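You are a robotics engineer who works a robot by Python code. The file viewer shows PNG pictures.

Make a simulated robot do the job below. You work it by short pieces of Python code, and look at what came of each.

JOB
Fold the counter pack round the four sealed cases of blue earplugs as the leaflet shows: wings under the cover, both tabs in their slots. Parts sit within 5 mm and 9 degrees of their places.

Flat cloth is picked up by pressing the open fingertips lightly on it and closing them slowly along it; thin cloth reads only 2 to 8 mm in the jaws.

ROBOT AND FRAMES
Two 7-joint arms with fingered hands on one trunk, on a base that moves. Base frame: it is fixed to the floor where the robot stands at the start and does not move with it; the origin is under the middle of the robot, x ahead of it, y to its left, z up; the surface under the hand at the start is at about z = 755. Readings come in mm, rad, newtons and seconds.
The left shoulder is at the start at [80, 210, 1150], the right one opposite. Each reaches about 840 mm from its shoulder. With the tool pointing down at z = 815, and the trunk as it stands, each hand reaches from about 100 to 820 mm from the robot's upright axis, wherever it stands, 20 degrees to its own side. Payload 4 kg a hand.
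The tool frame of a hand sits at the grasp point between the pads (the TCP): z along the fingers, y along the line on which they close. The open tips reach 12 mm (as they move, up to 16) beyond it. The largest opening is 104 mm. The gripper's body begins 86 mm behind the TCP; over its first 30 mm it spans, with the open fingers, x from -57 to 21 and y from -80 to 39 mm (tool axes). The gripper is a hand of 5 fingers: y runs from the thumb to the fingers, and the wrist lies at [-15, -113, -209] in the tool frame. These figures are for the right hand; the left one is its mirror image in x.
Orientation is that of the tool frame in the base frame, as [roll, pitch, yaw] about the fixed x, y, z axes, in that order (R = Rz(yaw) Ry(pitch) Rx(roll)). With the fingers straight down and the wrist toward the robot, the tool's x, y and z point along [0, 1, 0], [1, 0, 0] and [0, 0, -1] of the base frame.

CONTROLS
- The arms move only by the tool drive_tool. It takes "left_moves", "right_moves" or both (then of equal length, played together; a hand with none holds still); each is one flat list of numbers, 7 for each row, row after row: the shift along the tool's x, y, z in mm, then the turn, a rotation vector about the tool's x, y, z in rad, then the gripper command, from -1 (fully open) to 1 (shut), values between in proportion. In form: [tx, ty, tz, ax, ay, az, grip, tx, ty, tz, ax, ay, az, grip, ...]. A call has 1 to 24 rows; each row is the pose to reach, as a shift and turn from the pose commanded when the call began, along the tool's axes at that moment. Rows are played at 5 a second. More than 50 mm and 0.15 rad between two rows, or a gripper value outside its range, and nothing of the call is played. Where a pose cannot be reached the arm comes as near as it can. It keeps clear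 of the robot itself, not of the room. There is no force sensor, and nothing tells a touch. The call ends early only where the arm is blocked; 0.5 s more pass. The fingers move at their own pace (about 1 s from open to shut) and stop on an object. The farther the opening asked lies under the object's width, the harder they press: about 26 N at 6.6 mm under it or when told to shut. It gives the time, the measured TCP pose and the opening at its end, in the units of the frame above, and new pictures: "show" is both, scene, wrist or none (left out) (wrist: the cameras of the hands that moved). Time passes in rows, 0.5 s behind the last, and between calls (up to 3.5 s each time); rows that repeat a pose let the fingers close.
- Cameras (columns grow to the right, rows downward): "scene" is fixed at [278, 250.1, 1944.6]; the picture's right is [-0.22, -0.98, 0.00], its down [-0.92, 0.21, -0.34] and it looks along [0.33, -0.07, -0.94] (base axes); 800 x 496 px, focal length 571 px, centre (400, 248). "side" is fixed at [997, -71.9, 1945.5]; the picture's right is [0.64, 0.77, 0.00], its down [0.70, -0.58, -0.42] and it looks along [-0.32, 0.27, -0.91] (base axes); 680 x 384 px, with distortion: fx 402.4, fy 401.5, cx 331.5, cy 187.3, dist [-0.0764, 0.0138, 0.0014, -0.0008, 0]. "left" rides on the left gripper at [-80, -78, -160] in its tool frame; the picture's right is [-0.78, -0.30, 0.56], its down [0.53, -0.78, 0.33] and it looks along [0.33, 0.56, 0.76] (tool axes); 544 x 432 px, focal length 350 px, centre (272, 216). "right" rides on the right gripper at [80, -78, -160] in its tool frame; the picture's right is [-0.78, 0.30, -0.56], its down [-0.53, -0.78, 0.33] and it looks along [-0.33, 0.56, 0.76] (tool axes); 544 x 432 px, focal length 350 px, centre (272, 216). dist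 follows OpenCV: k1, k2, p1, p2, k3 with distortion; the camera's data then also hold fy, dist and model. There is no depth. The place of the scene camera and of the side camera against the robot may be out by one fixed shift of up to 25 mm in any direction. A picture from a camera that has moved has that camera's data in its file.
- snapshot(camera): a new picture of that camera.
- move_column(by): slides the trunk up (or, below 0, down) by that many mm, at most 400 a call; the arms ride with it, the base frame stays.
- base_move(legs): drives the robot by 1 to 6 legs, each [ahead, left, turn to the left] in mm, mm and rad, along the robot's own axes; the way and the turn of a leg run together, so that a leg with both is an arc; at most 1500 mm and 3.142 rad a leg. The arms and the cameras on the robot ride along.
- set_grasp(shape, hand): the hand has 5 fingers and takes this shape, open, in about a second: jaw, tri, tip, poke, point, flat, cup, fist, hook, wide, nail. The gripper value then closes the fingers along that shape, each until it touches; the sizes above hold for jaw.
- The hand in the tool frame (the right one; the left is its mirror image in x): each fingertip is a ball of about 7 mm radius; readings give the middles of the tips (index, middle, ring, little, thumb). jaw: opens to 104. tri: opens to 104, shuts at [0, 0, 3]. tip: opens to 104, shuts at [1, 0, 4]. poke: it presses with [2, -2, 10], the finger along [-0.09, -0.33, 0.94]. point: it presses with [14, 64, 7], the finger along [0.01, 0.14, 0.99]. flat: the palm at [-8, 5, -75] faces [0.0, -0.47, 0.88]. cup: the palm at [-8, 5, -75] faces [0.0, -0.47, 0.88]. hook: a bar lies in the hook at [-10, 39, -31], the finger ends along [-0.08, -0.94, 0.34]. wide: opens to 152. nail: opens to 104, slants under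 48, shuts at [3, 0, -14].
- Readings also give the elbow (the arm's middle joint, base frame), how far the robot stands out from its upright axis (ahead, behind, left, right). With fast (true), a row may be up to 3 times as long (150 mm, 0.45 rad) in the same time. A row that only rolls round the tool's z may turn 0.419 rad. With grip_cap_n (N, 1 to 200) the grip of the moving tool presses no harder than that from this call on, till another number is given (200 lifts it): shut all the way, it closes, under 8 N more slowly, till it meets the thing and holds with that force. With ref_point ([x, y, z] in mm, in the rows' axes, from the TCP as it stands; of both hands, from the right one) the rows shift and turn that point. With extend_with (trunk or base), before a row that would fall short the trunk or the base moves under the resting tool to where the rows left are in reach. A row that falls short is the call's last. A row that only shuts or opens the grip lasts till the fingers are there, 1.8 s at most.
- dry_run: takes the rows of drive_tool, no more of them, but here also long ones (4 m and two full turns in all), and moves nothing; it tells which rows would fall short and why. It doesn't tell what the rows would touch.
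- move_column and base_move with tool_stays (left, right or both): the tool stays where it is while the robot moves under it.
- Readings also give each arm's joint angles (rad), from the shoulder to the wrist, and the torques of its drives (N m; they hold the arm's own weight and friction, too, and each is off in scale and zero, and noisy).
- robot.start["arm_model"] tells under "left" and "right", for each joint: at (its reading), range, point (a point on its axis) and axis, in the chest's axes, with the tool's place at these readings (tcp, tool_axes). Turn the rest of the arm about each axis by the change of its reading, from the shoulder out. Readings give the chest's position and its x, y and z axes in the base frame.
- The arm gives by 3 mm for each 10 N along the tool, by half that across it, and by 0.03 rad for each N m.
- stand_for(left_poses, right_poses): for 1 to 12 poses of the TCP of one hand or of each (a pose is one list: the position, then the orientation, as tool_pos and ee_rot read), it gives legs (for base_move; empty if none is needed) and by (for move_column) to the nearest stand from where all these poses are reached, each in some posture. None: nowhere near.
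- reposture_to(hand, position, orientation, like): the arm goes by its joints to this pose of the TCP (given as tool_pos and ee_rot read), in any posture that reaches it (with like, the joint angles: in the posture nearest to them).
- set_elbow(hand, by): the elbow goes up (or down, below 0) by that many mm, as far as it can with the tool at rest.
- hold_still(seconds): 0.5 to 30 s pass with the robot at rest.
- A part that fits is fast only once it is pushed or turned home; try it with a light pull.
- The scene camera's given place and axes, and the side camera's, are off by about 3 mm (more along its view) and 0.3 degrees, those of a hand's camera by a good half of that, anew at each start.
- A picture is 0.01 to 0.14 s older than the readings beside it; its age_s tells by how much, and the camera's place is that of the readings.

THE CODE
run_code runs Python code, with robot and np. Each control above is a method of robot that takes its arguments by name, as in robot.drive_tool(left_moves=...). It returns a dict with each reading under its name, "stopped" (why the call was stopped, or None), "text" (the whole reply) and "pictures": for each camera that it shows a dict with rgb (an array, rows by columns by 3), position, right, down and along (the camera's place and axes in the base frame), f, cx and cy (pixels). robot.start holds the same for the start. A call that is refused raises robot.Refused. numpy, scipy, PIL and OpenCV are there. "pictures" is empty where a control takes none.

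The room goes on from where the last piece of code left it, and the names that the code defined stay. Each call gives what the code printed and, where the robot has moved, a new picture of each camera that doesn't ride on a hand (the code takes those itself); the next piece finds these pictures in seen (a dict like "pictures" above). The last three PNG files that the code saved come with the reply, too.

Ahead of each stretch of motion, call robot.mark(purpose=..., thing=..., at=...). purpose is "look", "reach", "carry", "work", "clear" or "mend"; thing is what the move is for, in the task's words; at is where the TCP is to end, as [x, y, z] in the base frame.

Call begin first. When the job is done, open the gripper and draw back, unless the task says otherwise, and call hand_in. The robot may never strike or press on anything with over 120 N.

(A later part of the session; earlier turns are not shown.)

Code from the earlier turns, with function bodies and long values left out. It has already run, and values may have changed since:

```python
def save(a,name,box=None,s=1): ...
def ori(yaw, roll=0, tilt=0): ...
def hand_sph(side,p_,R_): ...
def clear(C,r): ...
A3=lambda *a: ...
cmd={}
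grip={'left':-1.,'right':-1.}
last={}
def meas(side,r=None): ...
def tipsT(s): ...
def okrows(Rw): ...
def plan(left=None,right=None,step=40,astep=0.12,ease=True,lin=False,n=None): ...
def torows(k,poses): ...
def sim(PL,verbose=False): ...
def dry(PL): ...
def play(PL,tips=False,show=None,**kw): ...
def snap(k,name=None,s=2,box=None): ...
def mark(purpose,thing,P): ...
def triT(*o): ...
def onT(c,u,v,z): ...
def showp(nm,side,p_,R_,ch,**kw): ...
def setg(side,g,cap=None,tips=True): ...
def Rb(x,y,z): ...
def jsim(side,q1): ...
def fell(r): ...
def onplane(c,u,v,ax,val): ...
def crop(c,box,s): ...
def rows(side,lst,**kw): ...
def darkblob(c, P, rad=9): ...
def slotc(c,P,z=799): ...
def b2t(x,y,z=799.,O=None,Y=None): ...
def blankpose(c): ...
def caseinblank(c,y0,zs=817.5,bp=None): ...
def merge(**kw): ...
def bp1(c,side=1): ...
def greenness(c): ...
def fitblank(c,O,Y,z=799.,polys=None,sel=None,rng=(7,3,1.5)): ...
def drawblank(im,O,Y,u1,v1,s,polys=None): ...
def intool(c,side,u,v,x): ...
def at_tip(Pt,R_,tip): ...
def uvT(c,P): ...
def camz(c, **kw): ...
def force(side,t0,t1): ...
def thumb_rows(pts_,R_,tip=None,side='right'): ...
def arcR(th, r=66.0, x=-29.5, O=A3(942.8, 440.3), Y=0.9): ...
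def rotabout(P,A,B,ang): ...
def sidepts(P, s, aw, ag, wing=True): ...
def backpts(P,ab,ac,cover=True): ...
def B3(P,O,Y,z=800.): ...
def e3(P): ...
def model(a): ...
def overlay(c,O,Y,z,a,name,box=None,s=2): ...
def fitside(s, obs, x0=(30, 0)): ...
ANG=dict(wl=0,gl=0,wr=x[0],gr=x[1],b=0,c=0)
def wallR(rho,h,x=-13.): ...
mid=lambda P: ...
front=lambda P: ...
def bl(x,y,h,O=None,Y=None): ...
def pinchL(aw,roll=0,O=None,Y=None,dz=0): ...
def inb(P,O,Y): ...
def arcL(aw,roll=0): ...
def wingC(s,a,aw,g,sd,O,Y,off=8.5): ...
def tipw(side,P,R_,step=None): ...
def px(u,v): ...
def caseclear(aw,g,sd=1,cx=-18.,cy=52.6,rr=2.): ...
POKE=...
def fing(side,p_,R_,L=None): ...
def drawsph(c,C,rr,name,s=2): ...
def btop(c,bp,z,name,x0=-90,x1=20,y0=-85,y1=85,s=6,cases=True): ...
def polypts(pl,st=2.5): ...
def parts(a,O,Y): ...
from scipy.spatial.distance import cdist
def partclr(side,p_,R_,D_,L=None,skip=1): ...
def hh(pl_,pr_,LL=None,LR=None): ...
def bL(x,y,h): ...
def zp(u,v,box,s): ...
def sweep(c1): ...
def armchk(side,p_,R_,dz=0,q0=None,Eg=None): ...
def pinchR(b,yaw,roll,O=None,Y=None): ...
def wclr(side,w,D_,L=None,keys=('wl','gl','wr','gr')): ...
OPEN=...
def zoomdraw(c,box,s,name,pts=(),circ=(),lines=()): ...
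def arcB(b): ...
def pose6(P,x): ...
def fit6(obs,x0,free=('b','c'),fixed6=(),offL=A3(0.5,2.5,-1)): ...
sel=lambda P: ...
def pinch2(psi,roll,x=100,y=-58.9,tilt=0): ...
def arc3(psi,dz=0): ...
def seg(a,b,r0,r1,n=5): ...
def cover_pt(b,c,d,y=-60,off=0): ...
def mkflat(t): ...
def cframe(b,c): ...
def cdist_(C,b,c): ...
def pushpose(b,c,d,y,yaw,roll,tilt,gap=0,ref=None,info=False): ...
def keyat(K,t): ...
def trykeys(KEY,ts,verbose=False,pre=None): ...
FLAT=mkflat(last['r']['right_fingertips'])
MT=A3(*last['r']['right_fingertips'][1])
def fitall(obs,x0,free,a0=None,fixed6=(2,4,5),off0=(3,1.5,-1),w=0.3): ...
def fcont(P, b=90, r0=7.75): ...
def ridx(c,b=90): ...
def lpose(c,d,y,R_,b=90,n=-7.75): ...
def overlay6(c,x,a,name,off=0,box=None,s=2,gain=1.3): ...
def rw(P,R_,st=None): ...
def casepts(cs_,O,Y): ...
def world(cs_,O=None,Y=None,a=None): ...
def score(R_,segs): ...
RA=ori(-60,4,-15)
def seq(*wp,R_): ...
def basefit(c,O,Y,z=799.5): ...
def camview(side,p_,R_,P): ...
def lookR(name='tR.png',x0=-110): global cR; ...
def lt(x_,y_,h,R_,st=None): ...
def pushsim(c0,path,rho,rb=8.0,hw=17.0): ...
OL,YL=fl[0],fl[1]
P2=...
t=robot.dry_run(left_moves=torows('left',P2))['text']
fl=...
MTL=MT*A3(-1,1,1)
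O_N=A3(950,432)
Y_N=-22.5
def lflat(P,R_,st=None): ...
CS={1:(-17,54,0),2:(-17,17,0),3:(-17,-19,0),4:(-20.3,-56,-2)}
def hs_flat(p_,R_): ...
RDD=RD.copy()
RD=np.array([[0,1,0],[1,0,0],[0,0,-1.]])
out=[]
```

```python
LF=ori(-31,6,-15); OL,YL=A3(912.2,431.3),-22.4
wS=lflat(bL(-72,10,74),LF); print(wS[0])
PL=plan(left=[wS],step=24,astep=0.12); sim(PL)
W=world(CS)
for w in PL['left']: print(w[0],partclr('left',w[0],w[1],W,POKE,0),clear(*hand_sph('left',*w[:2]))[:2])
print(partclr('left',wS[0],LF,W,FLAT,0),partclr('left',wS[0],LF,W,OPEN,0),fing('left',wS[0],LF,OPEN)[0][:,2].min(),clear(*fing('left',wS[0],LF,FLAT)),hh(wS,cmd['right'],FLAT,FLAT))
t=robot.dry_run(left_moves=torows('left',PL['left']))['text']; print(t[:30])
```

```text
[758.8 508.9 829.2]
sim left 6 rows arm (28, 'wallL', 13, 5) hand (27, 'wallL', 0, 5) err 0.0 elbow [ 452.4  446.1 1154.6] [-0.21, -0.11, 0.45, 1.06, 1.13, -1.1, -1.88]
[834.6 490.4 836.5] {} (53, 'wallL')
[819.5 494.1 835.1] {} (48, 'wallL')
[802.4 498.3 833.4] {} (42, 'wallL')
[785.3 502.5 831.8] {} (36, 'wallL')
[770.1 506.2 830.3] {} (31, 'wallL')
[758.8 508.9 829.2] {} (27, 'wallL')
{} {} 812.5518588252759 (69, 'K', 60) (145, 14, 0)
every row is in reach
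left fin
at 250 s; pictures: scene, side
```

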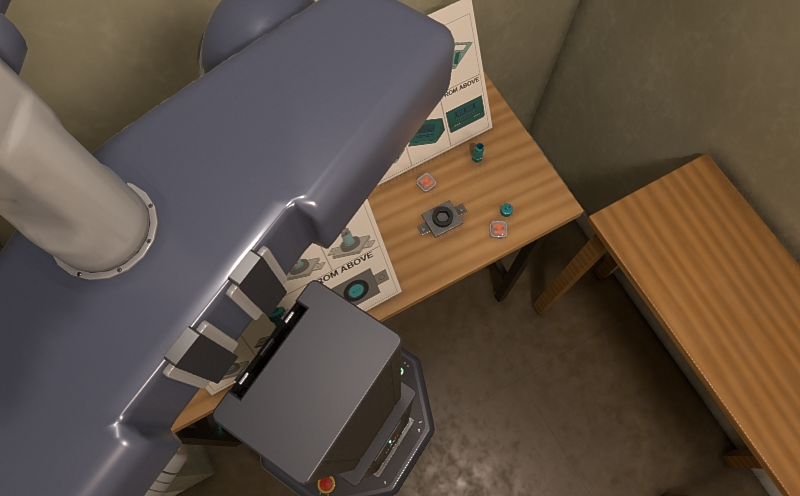

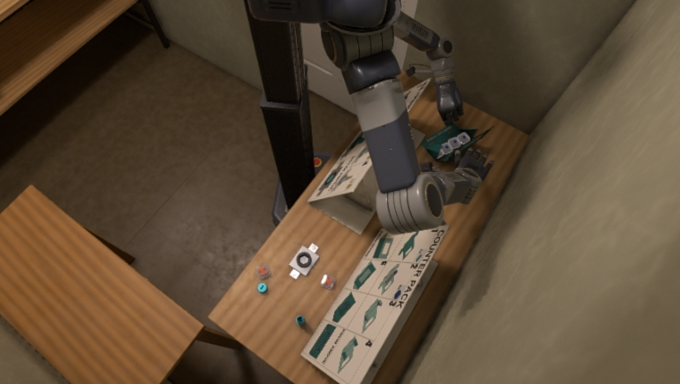

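```python
wS=lflat(bL(-68,4,72),LF)
mark('reach','base of the counter pack',lflat(bL(-52,8,14),LF)[0])
r=play(plan(left=[wS],step=24,astep=0.12))
r=robot.set_grasp(shape='flat',hand='left'); grip['left']=-1; last['r']=r
PL=plan(left=[lflat(bL(-62,6,35),LF,20),lflat(bL(-53,7,14),LF,10)]); sim(PL)
t=robot.dry_run(left_moves=torows('left',PL['left']))['text']; print(t[:30])
if t.startswith('every'):
    r=play(PL,tips=True)
    cL=snap('left','L96.png'); fl=basefit(cL,OL,YL); print('pack L',fl)
    cR=snap('right'); save(cR,'R96.png',box=(40,0,340,200),s=3.6)
    print([inb(t_,OL,YL) for t_ in tipsT('left')])
```

```text
["left joints allow a turn about the tool's z of: [1.745, -1.222]"]
t 251.3 chest [ 528.6  246.6 1450.6] hd 28.2
left [760.8 502.1 827.7] dev [0.5 0.3 0.5] [0.1 0.1 0.1] gap 0.0 elbow [ 446.4  446.1 1152.8] clr (37, 'wallL', 13) (34, 'wallL', 0) q [-0.22, -0.13, 0.42, 1.07, 1.15, -1.07, -1.86]
sim left 5 rows arm (35, 'wallL', 13, 0) hand (34, 'wallL', 0, 0) err 0.0 elbow [ 505.   461.1 1150.3] [-0.15, 0.07, 0.49, 0.66, 1.12, -1.02, -2.13]
every row is in reach
left fin
["left joints allow a turn about the tool's z of: [1.396, -0.873]"]
t 253.5 chest [ 529.3  246.8 1450.6] hd 28.2
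left [774.7 498.3 769.4] dev [-0.5 -0.6  0.2] [0.1 0.1 0.1] gap 0.0 elbow [ 502.4  461.4 1149.7] clr (39, 'wallL', 13) (38, 'wallL', 0) q [-0.16, 0.06, 0.48, 0.69, 1.13, -1.01, -2.12]
   tips tool [[-12.2, 96.5, -24.8], [11.4, 106.2, -20.1], [33.3, 98.2, -23.8], [55.2, 76.6, -36.1], [-40.7, 55.7, -47.7]] 
   tips T [[844.1, 445.5, 819.2], [865.5, 459.5, 814.8], [870.0, 482.7, 814.1], [861.8, 514.5, 818.2], [791.3, 446.9, 833.6]]
pack L (array([910.2, 431.9]), -22.93, (17, 0.05))
[array([-68.4, -12.8]), array([-53.9,   8.3]), array([-58.6,  31.4]), array([-78.3,  57.7]), array([-117.8,  -31.6])]
at 254 s; pictures: scene, side, L96.png, R96.png
```

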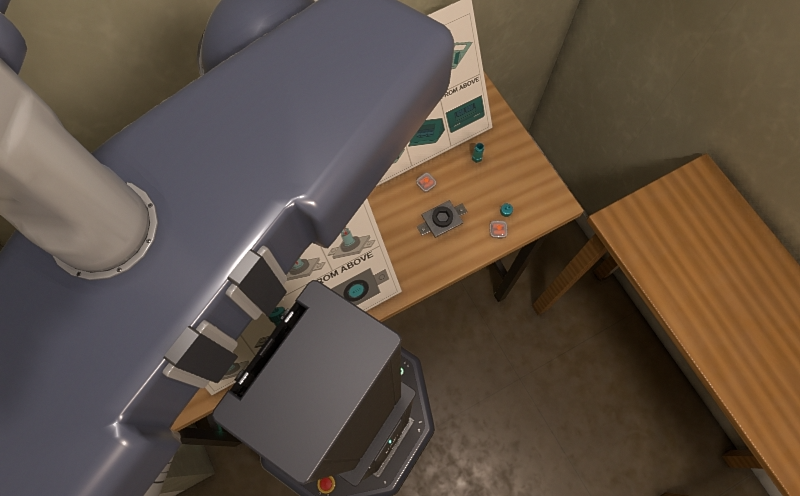

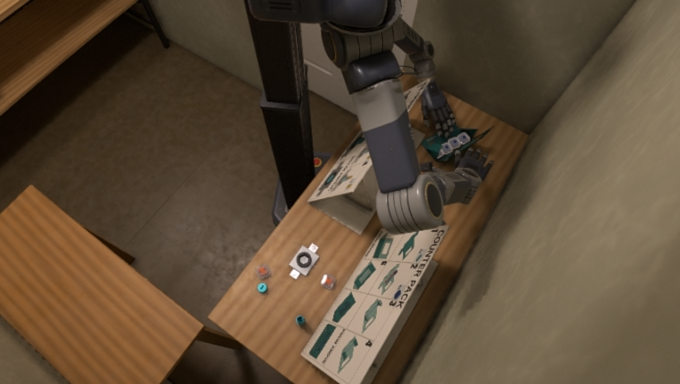

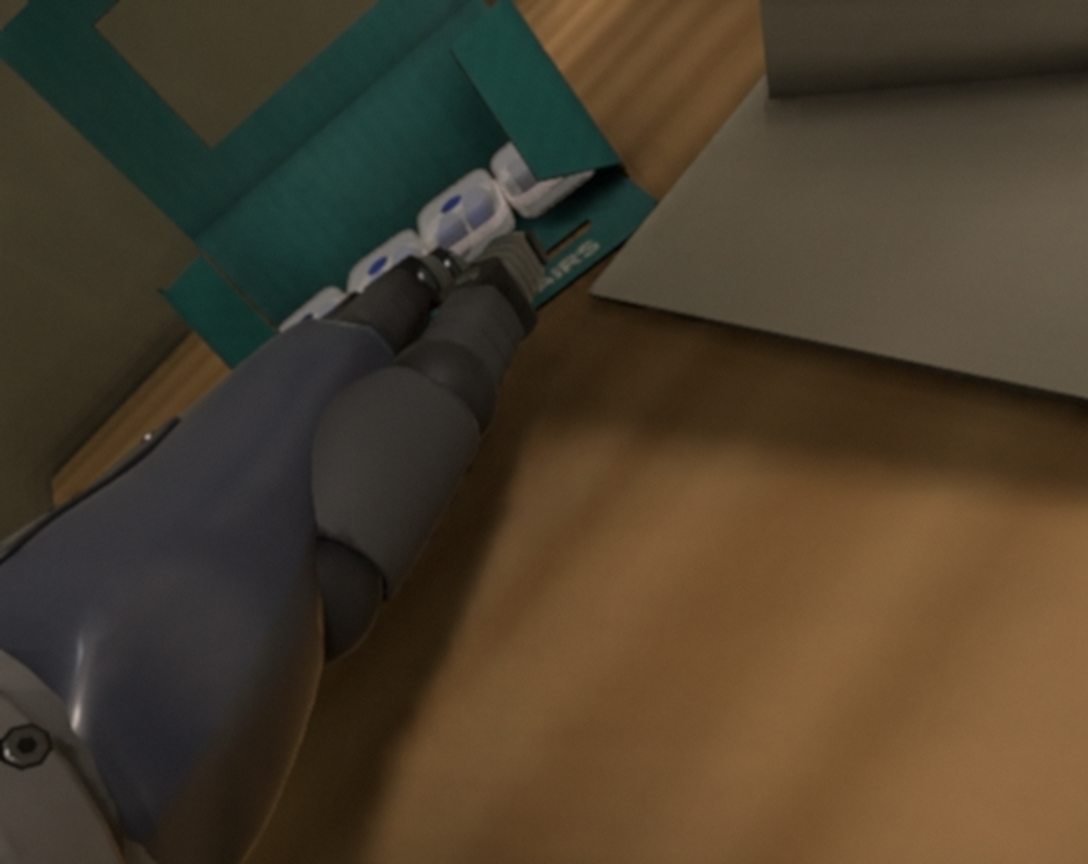

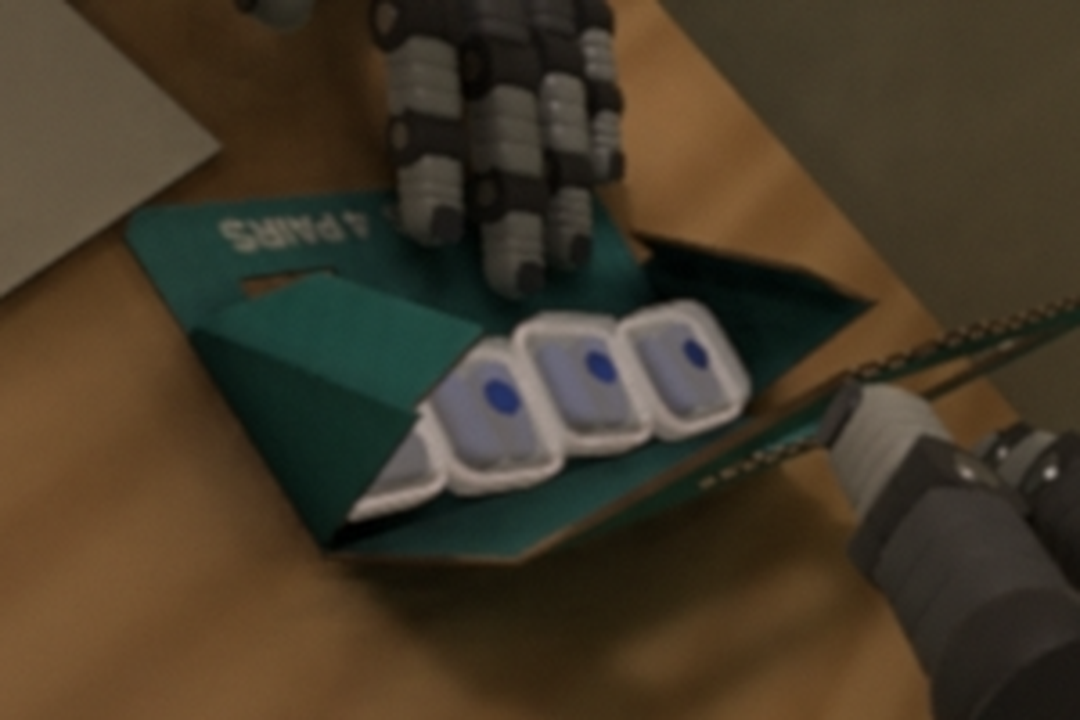

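```python
OB,YB=A3(908.9,429.6),-22.92
FLATL=mkflat(np.array([[-11.6,97,-25.5],[10.5,106.5,-19.5],[33.2,98,-23.7],[55,76.3,-36],[-40.7,56.5,-47]])*A3(-1,1,1)); MTL=A3(10.5,106.5,-19.5)
T_=tipsT('left')
zoomdraw(cR,(130,20,250,140),8,'z.png',circ=[(t_-A3(3.0,1.7,0),7) for t_ in T_[:4]])
for z_ in (813,814.8): print(inb(onT(cR,183.0-0.5,74.2-0.5,z_),OB,YB))
print(inb(meas('left')[0]+meas('left')[1]@MTL,A3(911.6,431.6),-22.4))
```

```text
[-52.3  13.5]
[-51.3  11.6]
[-52.9   7.2]
at 254 s; pictures: z.png
```

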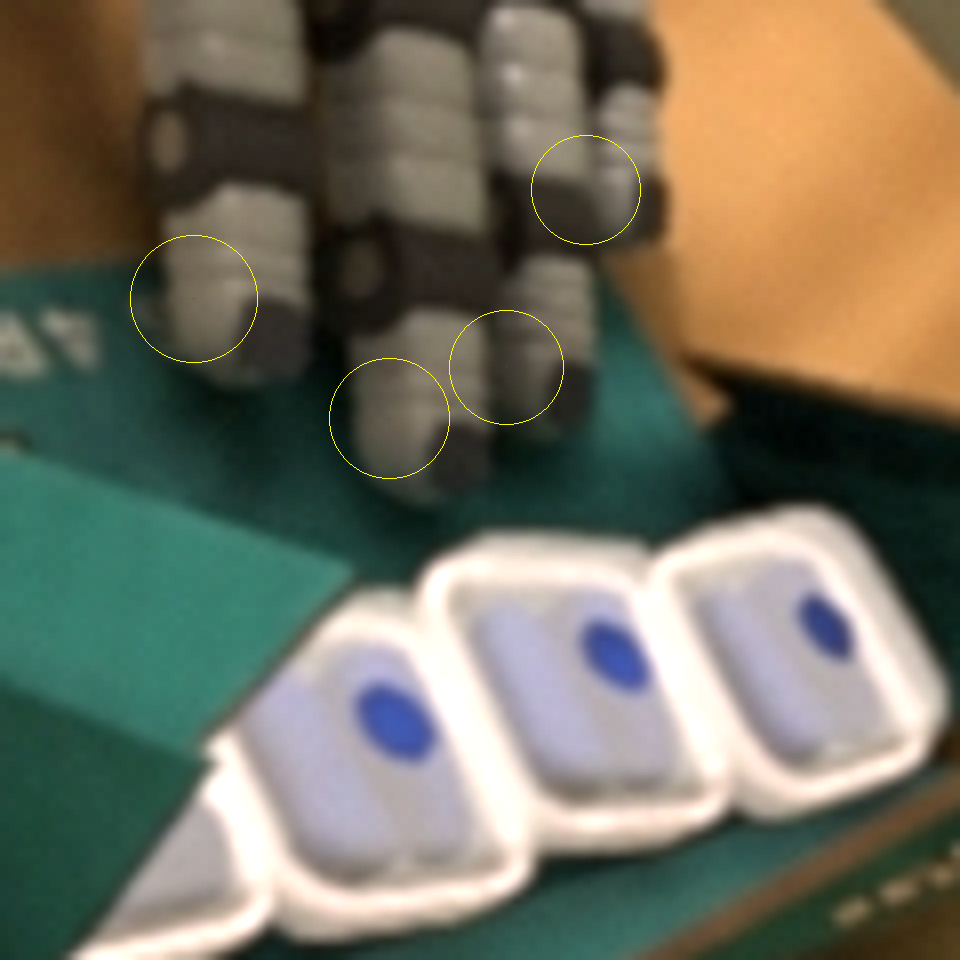

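```python
def lf(x_,y_,h,R_=None,st=None): return lflat(bl(x_,y_,h),LF if R_ is None else R_,st)
CS={1:(-16,54,0),2:(-16.3,17,0),3:(-16.3,-19,0),4:(-20.3,-56,-2)}
Pl=[lf(*v) for v in ((-47,9,12),(-43,9,11.5),(-40,9,11.5),(-38.6,9,11.5),(-38.6,9,11.5),(-44,6,11.5),(-47,-6,11.5),(-46,-18,11.5),(-42.5,-20.5,11.5),(-40,-20.5,11.5),(-38.7,-20.5,11.5),(-38.7,-20.5,11.5),(-44,-17,12),(-50,-9,12))]
W=world(CS,OB,YB)
for w in Pl[3::4]+Pl[10:11]: print({k:v for k,v in partclr('left',w[0],w[1],W,FLATL,0).items() if v[0]<9},clear(*hs_flat(*w[:2])),clear(*fing('left',*w[:2],FLATL)))
t=robot.dry_run(left_moves=torows('left',Pl))['text']; print(t[:30])
```

```text
{'gl': (4, 42), 'case1': (5, 28), 'case2': (-2, 14), 'case3': (5, 14)} (43, 'wallL', 0) (85, 'Ks1', 54)
{'gr': (6, 0), 'case3': (5, 14)} (39, 'K', 8) (63, 'Ks1', 54)
{'gr': (3, 0), 'case2': (3, 28), 'case3': (-2, 14)} (31, 'K', 8) (58, 'Ks1', 54)
{'gr': (3, 0), 'case2': (3, 28), 'case3': (-2, 14)} (31, 'K', 8) (58, 'Ks1', 54)
every row is in reach
left fin
at 254 s; pictures: scene, side
```

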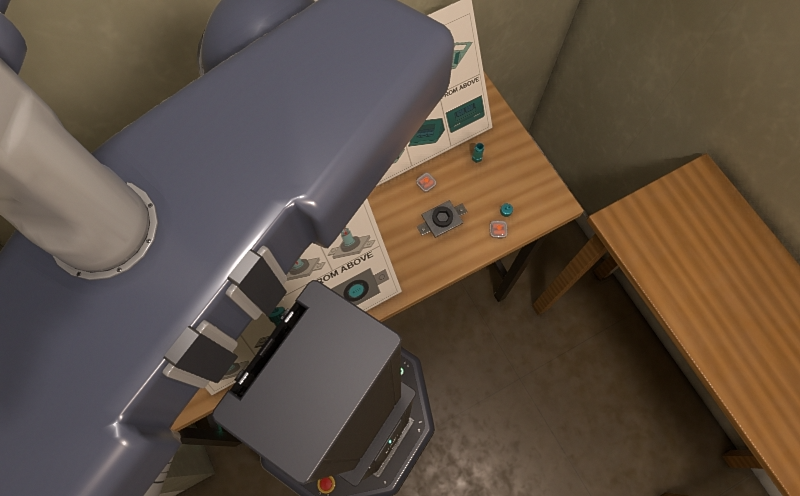

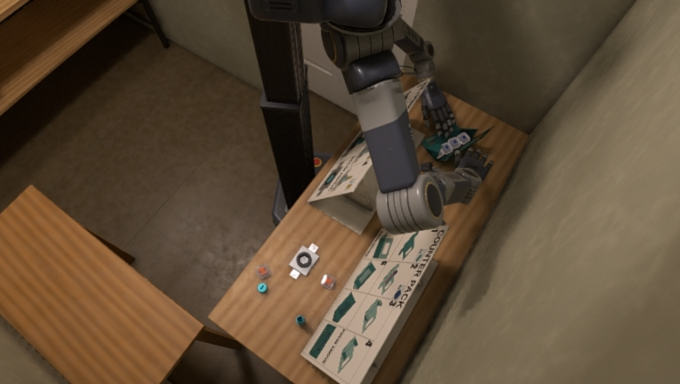

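```python
mark('mend','blue earplug cases',Pl[10][0])
r=play({'left':Pl},tips=True); tq0=np.array(r['left_joint torques'])
f_=lookR(x0=-90)
cL=snap('left'); fl=basefit(cL,A3(911,431.5),YB); print('pack L',fl); btop(cL,fl,817.5,'tL.png',x0=-90,x1=15,y0=-85,y1=85,s=6)
print([inb(t_,OB,YB) for t_ in tipsT('left')])
```

```text
["left joints allow a turn about the tool's z of: [1.571, -6.283]"]
t 256.8 chest [ 529.1  246.8 1450.6] hd 28.2
left [768.5 481.2 769.2] dev [-0.3  0.5  2.4] [0.1 0.1 0.1] gap 0.0 elbow [ 480.9  455.9 1150.9] clr (57, 'wallL', 13) (47, 'K', 8) q [-0.23, 0.0, 0.44, 0.73, 1.22, -0.96, -2.1]
   tips tool [[-12.2, 96.5, -24.8], [11.5, 106.0, -18.9], [33.3, 98.2, -23.8], [55.2, 76.6, -36.1], [-40.7, 55.7, -47.7]] 
   tips T [[837.9, 428.4, 819.0], [859.4, 442.2, 813.4], [863.8, 465.5, 813.9], [855.5, 497.3, 818.0], [785.0, 429.8, 833.4]]
pack R (array([911.1, 428.8]), -23.37, (37, 0.38))
pack L (array([910.5, 432.4]), -23.18, (10, 0.03))
[array([-65. , -28.8]), array([-50.5,  -7.6]), array([-55.6,  15.5]), array([-75.5,  41.6]), array([-114.2,  -48.1])]
at 257 s; pictures: scene, side, tR.png, tL.png
```

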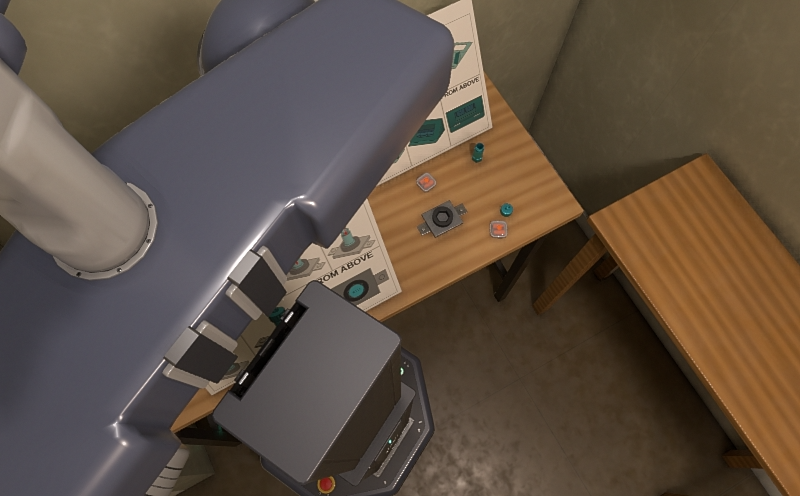

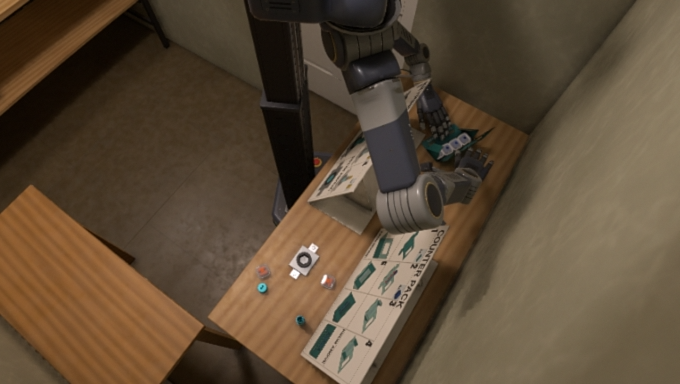

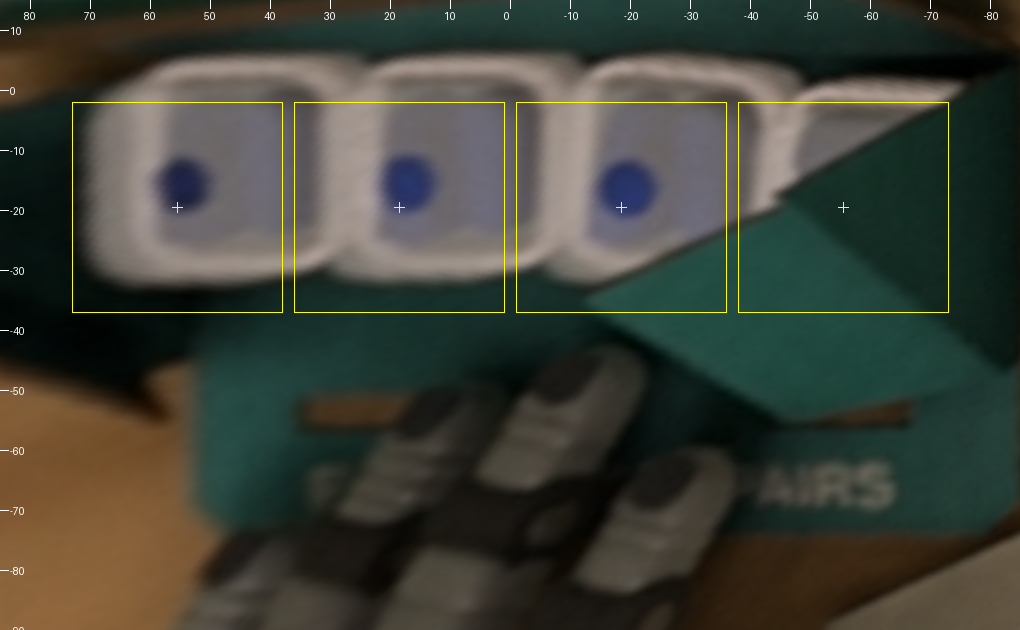

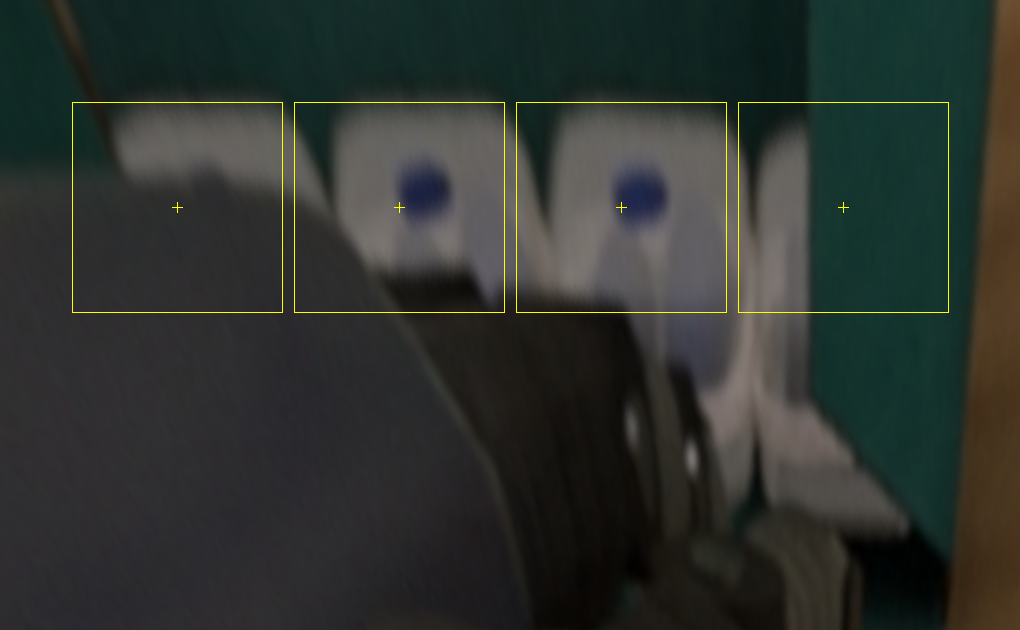

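```python
OB0,YB0=f_[0].copy(),f_[1]
FLAT=mkflat([[11.3,96.5,-25.5],[-10,106.5,-19.2],[-33.1,97.9,-23.6],[-54.7,76.1,-35.8],[40.7,57.3,-46.5]]); IT=A3(11.3,96.5,-25.5)
OB=A3(952,432); YB=YB0
KEY=np.array([(61,21,70,-55,80,12,-3),(75,27,74,-55,85,10,-4),(90,33,76,-55,91,8,-5),(90,58,73,-55,96,10,-4),(90,85,70,-55,99,14,-2)],float)
wH=lf(-51,-7,7)
L_=[pushpose(*KEY[0],gap=12,info=True)]
for t in np.arange(0,4.01,0.5):
    w=pushpose(*keyat(KEY,t),info=True); L_.append(w); k=keyat(KEY,t)
    C,rr=fing('right',*w[:2],FLAT); ds,L=cdist_(C,k[0],k[1]); print('      mid',L[14],'ring',L[28],'hh',hh(wH,w,FLATL,FLAT)[0],'left-cover',wclr('left',wH,parts(dict(ANG,b=k[0],c=k[1]),OB,YB),FLATL,keys=('c',)))
print(robot.dry_run(right_moves=torows('right',L_))['text'][:200]); sim({'right':L_})
print(armchk('left',*wH[:2]),clear(*hs_flat(*wH[:2])))
```

```text
b,c 61.0 21.0 ori 80.0 12.0 -3.0 n -19.75 sph 0 [ 70.  -55.  -19.7] tip [985.3 357.7 922.1] (62, 'wallB') thumb y -101 {'wr': 80, 'gr': 84, 'b': 76, 'c': 19} arm (np.float64(0.0), (58, 'C', 13)) (56, 'C')
b,c 61.0 21.0 ori 80.0 12.0 -3.0 n -7.5 sph 0 [ 70.  -55.   -7.5] tip [974.2 362.5 923.8] (73, 'wallB') thumb y -101 {'wr': 77, 'gr': 80, 'b': 77, 'c': 24} arm (np.float64(0.0), (69, 'C', 13)) (50, 'K')
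      mid [ 71.5 -40.1 -26.7] ring [ 83.3 -43.9 -48.5] hh 146 left-cover 88
b,c 68.0 24.0 ori 82.5 11.0 -3.5 n -7.75 sph 0 [ 72.  -55.   -7.7] tip [956.8 370.  931.1] (89, 'wallB') thumb y -103 {'wr': 81, 'gr': 84, 'b': 83, 'c': 22} arm (np.float64(0.0), (77, 'C', 13)) (41, 'K')
      mid [ 69.8 -39.2 -26.2] ring [ 77.2 -42.  -50. ] hh 140 left-cover 84
b,c 75.0 27.0 ori 85.0 10.0 -4.0 n -7.75 sph 0 [ 74.  -55.   -7.7] tip [938.1 378.1 935.3] (106, 'wallB') thumb y -103 {'wr': 86, 'gr': 88, 'b': 87, 'c': 22} arm (np.float64(0.0), (85, 'C', 13)) (31, 'K')
      mid [ 68.5 -38.4 -24.7] ring [ 71.2 -40.2 -49.6] hh 132 left-cover 80
b,c 82.5 30.0 ori 88.0 9.0 -4.5 n -7.5 sph 0 [ 75.  -55.   -7.5] tip [917.8 386.9 935.1] (90, 'Ks1') thumb y -104 {'wr': 89, 'gr': 91, 'b': 90, 'c': 22} arm (np.float64(0.0), (90, 'C', 12)) (23, 'K')
      mid [ 66.6 -37.5 -22.2] ring [ 64.2 -38.  -47.1] hh 122 left-cover 75
b,c 90.0 33.0 ori 91.0 8.0 -5.0 n -7.75 sph 0 [ 76.  -55.   -7.7] tip [898.2 395.4 931.5] (73, 'Ks1') thumb y -105 {'wr': 93, 'gr': 94, 'b': 91, 'c': 23} arm (np.float64(0.0), (85, 'K', 13)) (17, 'K')
      mid [ 65.4 -36.6 -19.7] ring [ 58.  -35.8 -43.6] hh 112 left-cover 69
b,c 90.0 45.5 ori 93.5 9.0 -4.5 n -7.5 sph 0 [ 74.5 -55.   -7.5] tip [886.2 400.5 921.1] (60, 'Ks1') thumb y -106 {'wr': 91, 'gr': 91, 'b': 89, 'c': 24} arm (np.float64(0.0), (78, 'K', 13)) (17, 'K')
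      mid [ 62.3 -36.  -16.5] ring [ 50.4 -34.2 -38.5] hh 98 left-cover 69
b,c 90.0 58.0 ori 96.0 10.0 -4.0 n -7.75 sph 0 [ 73.  -55.   -7.7] tip [877.1 404.4 908.8] (49, 'Ks1') thumb y -106 {'wr': 87, 'gr': 87, 'b': 86, 'c': 26} arm (np.float64(0.0), (73, 'K', 13)) (21, 'K')
      mid [ 60.  -35.3 -13.8] ring [ 44.  -32.5 -32.9] hh 83 left-cover 68
b,c 90.0 71.5 ori 97.5 12.0 -3.0 n -7.75 sph 0 [ 71.5 -55.   -7.7] tip [870.2 407.4 893.5] (41, 'Ks1') thumb y -106 {'wr': 81, 'gr': 81, 'b': 82, 'c': 28} arm (np.float64(0.1), (62, 'K', 12)) (23, 'K')
      mid [ 58. -35. -11.] ring [ 38.7 -31.6 -26.6] hh 67 left-cover 63
b,c 90.0 85.0 ori 99.0 14.0 -2.0 n -7.75 sph 0 [ 70.  -55.   -7.7] tip [866.8 408.9 877.3] (39, 'Ks1') thumb y -106 {'wr': 72, 'gr': 72, 'b': 77, 'c': 29} arm (np.float64(0.0), (61, 'K', 13)) (29, 'K')
      mid [ 56.6 -34.6  -8.3] ring [ 34.7 -30.8 -19.8] hh 51 left-cover 42
every row is in reach
right fingertips at the last pose, as now bent (base frame): [[723.0, 626.0, 877.0], [740.0, 644.0, 877.0], [763.0, 645.0, 887.0], [789.0, 633.0, 903.0], [709.0, 576.0, 890.0]]
sim right 10 rows arm (58, 'C', 13, 0) hand (17, 'K', 8, 5) err 0.0 elbow [ 915.6   -9.6 1274.6] [0.91, 0.89, -2.52, 1.33, 2.33, 0.16, -1.75]
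(np.float64(0.0), (52, 'wallL', 13), array([ 533.,  471., 1152.]), [-0.17, 0.17, 0.45, 0.52, 1.15, -0.93, -2.15]) (34, 'K', 8)
at 257 s; pictures: scene, side
```

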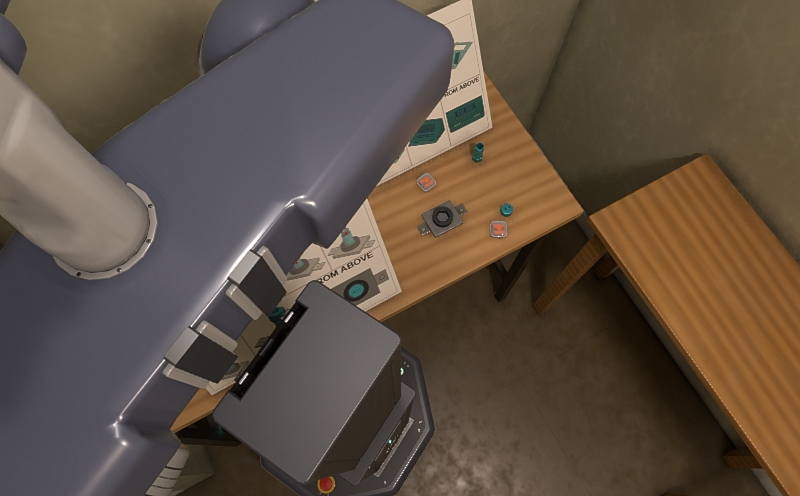

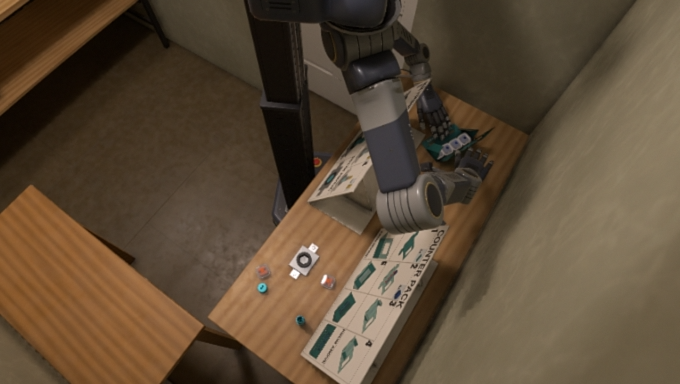

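```python
OB=A3(958,435); dO=A3(*(OB-OB0),0)
KEY=np.array([(61,21,70,-55,83,11,-3),(75,27,74,-55,89,9,-4),(90,33,76,-55,96,7,-4),(90,58,73,-55,99,10,-4),(90,85,70,-55,101,14,-2)],float)
wR=pushpose(*KEY[0],gap=13,info=True)
pL0=cmd['left'][0].copy(); dn=A3(0,0,-9.0)
Pl=[(pL0+dn*f,LF,-1.0) for f in (0.45,0.8,1.0)]+[(pL0+dn+dO*f,LF,-1.0) for f in (0.04,0.14,0.29,0.46,0.63,0.78,0.9,0.97,1.0)]
Pr=plan(right=[wR],n=8)['right']
PL=merge(left=(0,Pl),right=(0,Pr)); fs=[0,0,0,0.04,0.14,0.29,0.46,0.63,0.78,0.9,0.97,1.0]
cl=[wclr('right',w,parts(dict(ANG,b=61,c=21),OB0+dO[:2]*f,YB),FLAT,keys=('c','b','wr')) for w,f in zip(PL['right'],fs)]; print(cl)
sim(PL)
t=robot.dry_run(**{k+'_moves':torows(k,v) for k,v in PL.items()})['text']; print(t[:30])
if t.startswith('every') and min(cl)>7:
    mark('carry','counter pack',Pl[-1][0])
    r=play(PL,tips=True); print('force',force('left',tq0,r['left_joint torques']))
    cR=snap('right','R97.png'); cL=snap('left','L97.png')
```

```text
b,c 61.0 21.0 ori 83.0 11.0 -3.0 n -20.75 sph 0 [ 70.  -55.  -20.7] tip [992.2 360.3 922. ] (53, 'wallB') thumb y -103 {'wr': 83, 'gr': 86, 'b': 77, 'c': 20} arm (np.float64(0.0), (45, 'C', 13)) (43, 'C')
[12, 14, 16, 17, 18, 17, 16, 15, 16, 18, 15, 14]
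sim left 12 rows arm (51, 'wallL', 13, 9) hand (34, 'K', 8, 8) err 0.0 elbow [ 542.3  475.  1153.3] [-0.15, 0.2, 0.47, 0.47, 1.14, -0.93, -2.18]
sim right 12 rows arm (42, 'C', 13, 1) hand (40, 'C', 0, 2) err 0.0 elbow [ 918.2  -55.9 1317.7] [1.06, 1.06, -2.45, 1.36, 2.36, 0.06, -1.56]
every row is in reach
left fin
["left joints allow a turn about the tool's z of: [0.524, -3.316]", "right joints allow a turn about the tool's z of: [2.618, -3.491]"]
t 260.3 chest [ 528.3  246.3 1450.6] hd 28.2
left [815.8 487.  760.8] dev [0.1 0.2 3. ] [-0.1 -0.9 -0.2] gap 0.0 elbow [ 538.   471.7 1154.8] clr (51, 'wallL', 13) (36, 'K', 8) q [-0.16, 0.19, 0.47, 0.5, 1.16, -0.94, -2.18]
   tips tool [[-12.2, 96.5, -24.8], [10.8, 106.2, -19.7], [33.3, 98.2, -23.8], [55.2, 76.6, -36.1], [-40.7, 55.7, -47.7]] 
   tips T [[884.0, 434.1, 812.0], [905.4, 447.4, 807.6], [910.2, 471.1, 807.3], [902.0, 503.0, 811.1], [831.0, 435.8, 825.5]]
right [995.1 264.5 895.3] dev [-1.4  0.7  1.2] [-0.   0.1  0. ] gap 96.1 elbow [ 920.1  -55.7 1321.5] clr (46, 'C', 13) (45, 'C', 0) q [1.06, 1.07, -2.46, 1.37, 2.33, 0.06, -1.53]
   tips tool [[11.3, 95.6, -25.1], [-9.7, 107.0, -18.8], [-33.1, 97.9, -23.6], [-54.7, 76.1, -35.8], [40.7, 57.3, -46.5]] 
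   tips T [[990.8, 360.1, 922.7], [1013.9, 368.8, 921.1], [1034.6, 356.7, 929.7], [1050.6, 331.9, 944.7], [953.4, 325.3, 936.2]]
force [-8.4  0.  11.9]
at 260 s; pictures: scene, side, R97.png, L97.png
```

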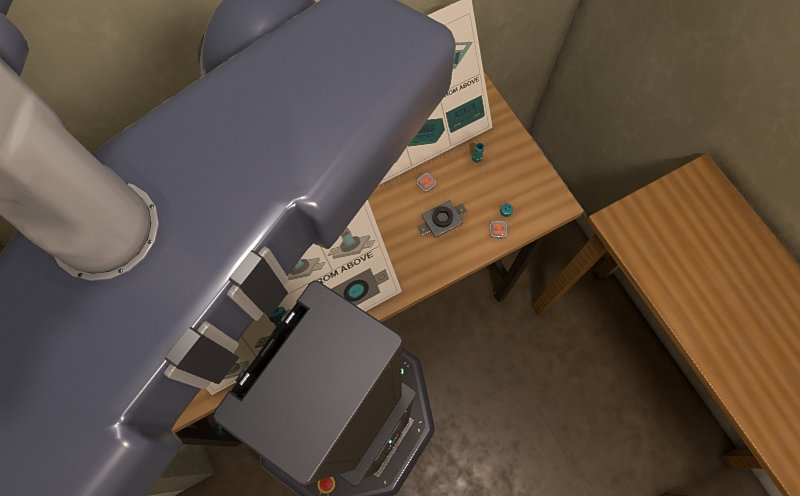

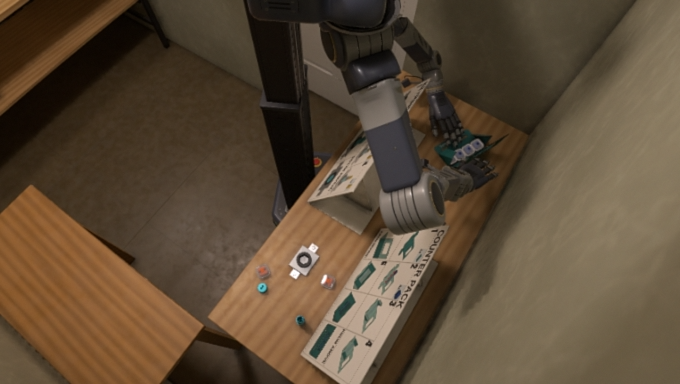

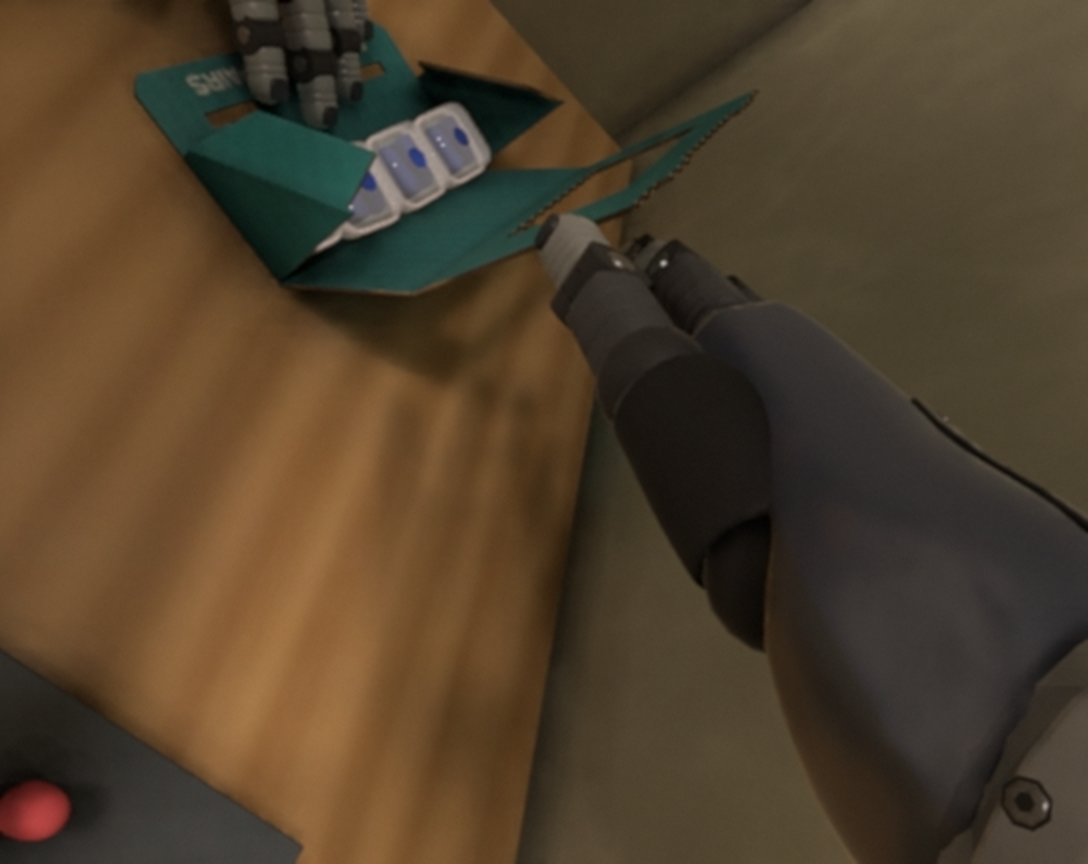

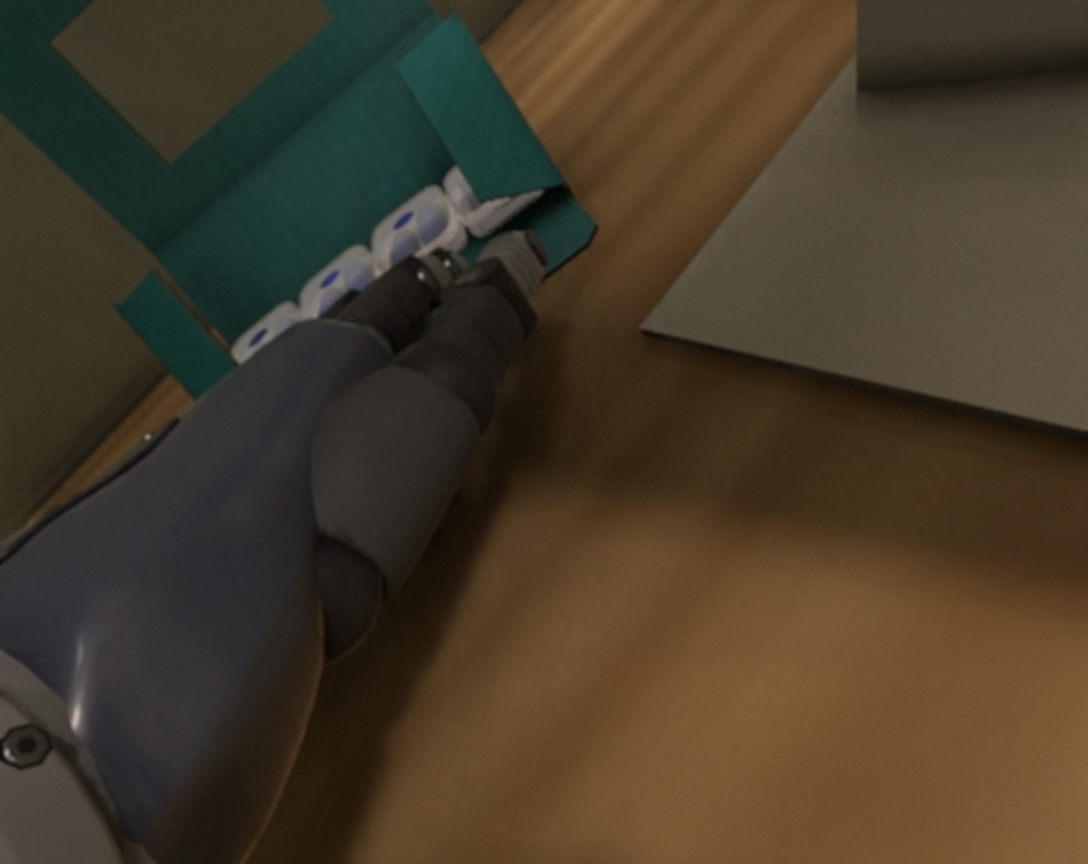

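```python
f_=basefit(cR,OB,YB,800); print(f_)
obs=[('R',cR,'hR',px(281,285)),('R',cR,'tR',px(415,293)),('R',cR,'cL',px(757,91)),('R',cR,'rtop',px(352,211)),('R',cR,'rtip',px(375,153)),('R',cR,'rnear',px(256,110)),('R',cR,'ltop',px(562,101)),('R',cR,'sRfr',px(205,112)),
('L',cL,'wnL',px(171,163)),('L',cL,'wfL',px(51,42)),('L',cL,'wnR',px(335,16)),('L',cL,'rtip',px(398,67)),('L',cL,'rnear',px(480,202)),('L',cL,'ltop',px(115,305)),('L',cL,'ltip',px(153,270)),('L',cL,'rtop',px(453,10))]
x,a,o,res=fitall(obs,[958,435,800,-23,0,0],('b','c','wr','gr','wl','gl'),a0=dict(ANG,b=61,c=21),off0=(2,1,-1),w=1.0); print(x,a,o,res)
overlay6(cR,x,a,'ovR.png',box=(50,0,400,170),s=3.3); overlay6(cL,x,a,'ovL.png',o,box=(0,0,320,220),s=3.3)
print([inb(t_,x[:2],x[3]) for t_ in tipsT('left')])
```

```text
(array([955.2, 434.5]), -24.33, (48, 0.21))
[955.4 435.2 800.  -24.2   0.    0. ] {'wl': 77.2, 'gl': 74.9, 'wr': 86.0, 'gr': 71.7, 'b': 60.4, 'c': 21.0} [ 2.  -0.7 -2. ] [1.3 0.9 0.3 0.4 1.3 1.5 0.7 1.5 1.  0.5 0.4 0.7 0.6 0.3 0.  0.7]
[array([-64.7, -30.2]), array([-50.7,  -9.4]), array([-56. ,  14.2]), array([-76.5,  40. ]), array([-113.8,  -50.5])]
at 260 s; pictures: ovR.png, ovL.png
```

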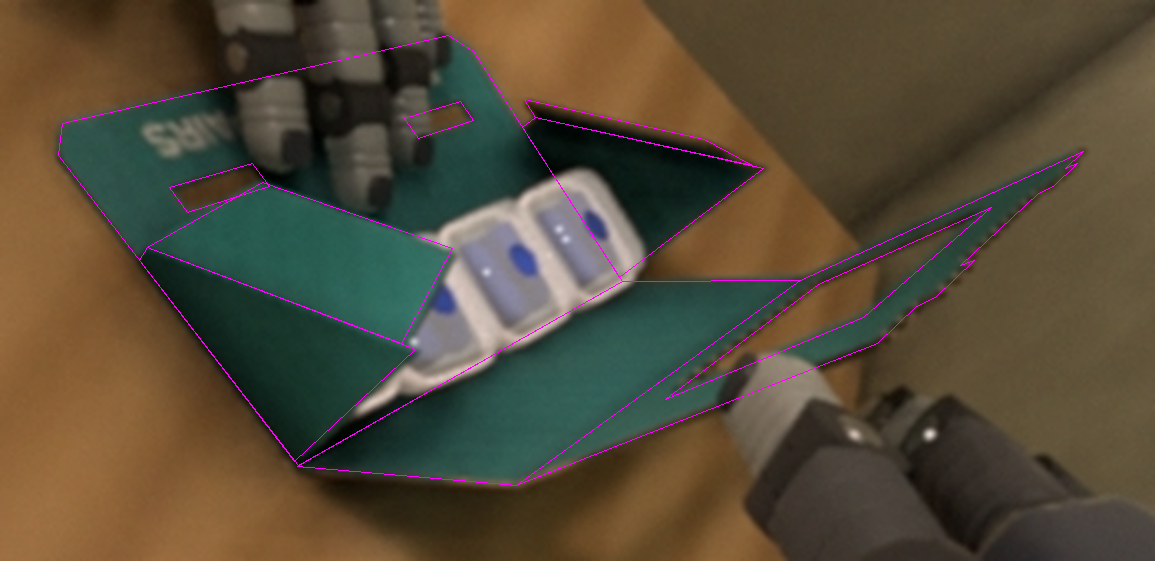

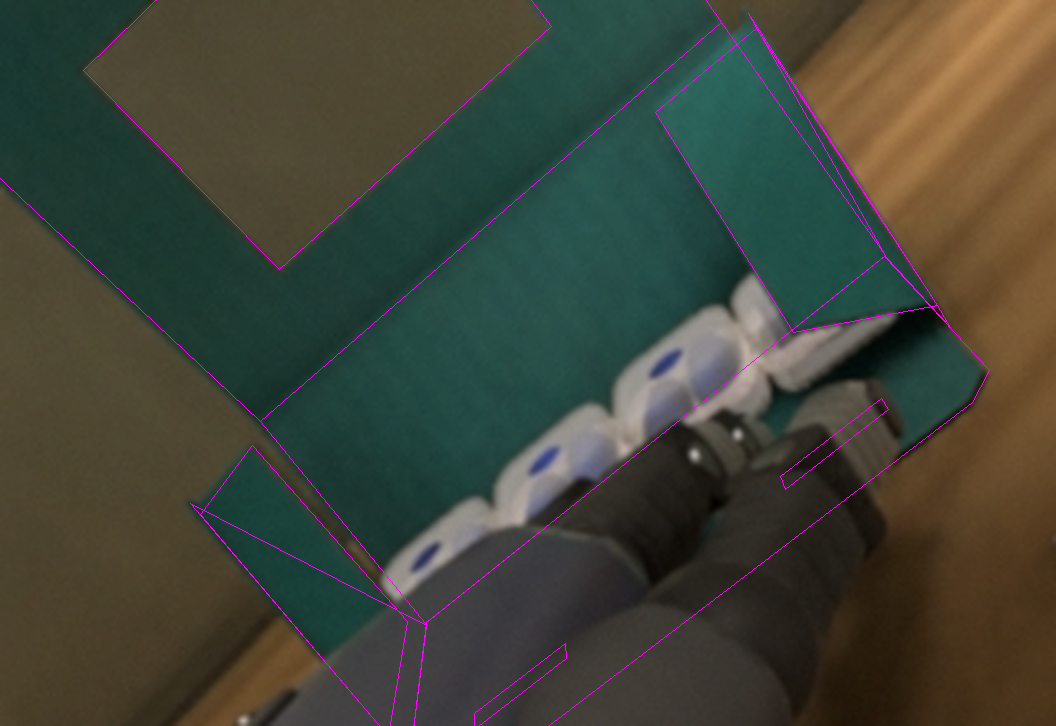

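```python
OB=A3(955.2,435.0); YB=-24.2; ANG.update(a)
KEY=np.array([(60.4,21,72,-55,83,11,-3),(75,27,75,-55,89,9,-4),(90,33,76,-55,96,7,-4),(90,58,73,-55,99,10,-4),(90,85,70,-55,101,14,-2)],float)
Pr=[pushpose(*KEY[0],gap=g) for g in (10,4)]+[pushpose(*keyat(KEY,t)) for t in (0.08,0.35,0.65,0.95,1.25,1.55,1.8,2.0,2.15,2.25)]
pH=cmd['left'][0]+A3(0,0,-2.5)
PL=merge(left=(0,[(cmd['left'][0]+A3(0,0,-1.5),LF,-1.0),(pH,LF,-1.0)]),right=(0,Pr)); sim(PL)
t=robot.dry_run(**{k+'_moves':torows(k,v) for k,v in PL.items()})['text']; print(t[:30])
if t.startswith('every') and min(clear(*hand_sph('right',*w[:2]))[0] for w in Pr)>22:
    mark('work','back panel of the counter pack',Pr[-1][0])
    r=play(PL,tips=True)
    cR=snap('right','R98.png'); cL=snap('left','L98.png'); print(basefit(cR,OB,YB,800))
```

```text
sim left 12 rows arm (51, 'wallL', 13, 0) hand (35, 'K', 8, 0) err 0.0 elbow [ 545.8  476.7 1154.1] [-0.14, 0.22, 0.47, 0.44, 1.13, -0.92, -2.2]
sim right 12 rows arm (48, 'C', 13, 0) hand (33, 'K', 8, 11) err 0.0 elbow [ 933.4  -26.6 1313.8] [0.93, 1.05, -2.48, 1.43, 2.31, 0.02, -1.57]
every row is in reach
left fin
["left joints allow a turn about the tool's z of: [0.349, -3.316]", "right joints allow a turn about the tool's z of: [3.316, -3.84]"]
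t 263.3 chest [ 528.3  246.2 1450.6] hd 28.2
left [815.9 488.3 759.8] dev [0.2 1.5 4.5] [-0.2 -1.2 -0.3] gap 0.0 elbow [ 538.6  472.6 1151.4] clr (50, 'wallL', 13) (38, 'K', 8) q [-0.15, 0.2, 0.47, 0.47, 1.16, -0.95, -2.21]
   tips tool [[-12.2, 96.5, -24.8], [10.8, 106.2, -19.7], [33.3, 98.2, -23.8], [55.2, 76.6, -36.1], [-40.7, 55.7, -47.7]] 
   tips T [[883.7, 435.4, 811.5], [905.1, 448.6, 807.2], [909.9, 472.3, 806.8], [901.8, 504.2, 810.5], [830.5, 437.2, 824.7]]
right [917.1 308.1 895.7] dev [-3.  -1.6 -0.4] [ 0.2  0.2 -0.4] gap 0.0 elbow [ 930.9  -28.3 1314.4] clr (88, 'C', 12) (30, 'K', 8) q [0.95, 1.04, -2.49, 1.44, 2.26, 0.03, -1.53]
   tips tool [[11.2, 96.8, -25.6], [-9.7, 107.0, -18.8], [-33.1, 97.9, -23.6], [-54.7, 76.1, -35.8], [40.7, 57.3, -46.5]] 
   tips T [[892.3, 400.7, 926.7], [912.7, 413.5, 923.5], [936.2, 406.4, 930.6], [958.3, 385.8, 943.9], [865.0, 356.8, 940.5]]
(array([955.6, 433.6]), -24.39, (39, 0.12))
at 263 s; pictures: scene, side, R98.png, L98.png
```

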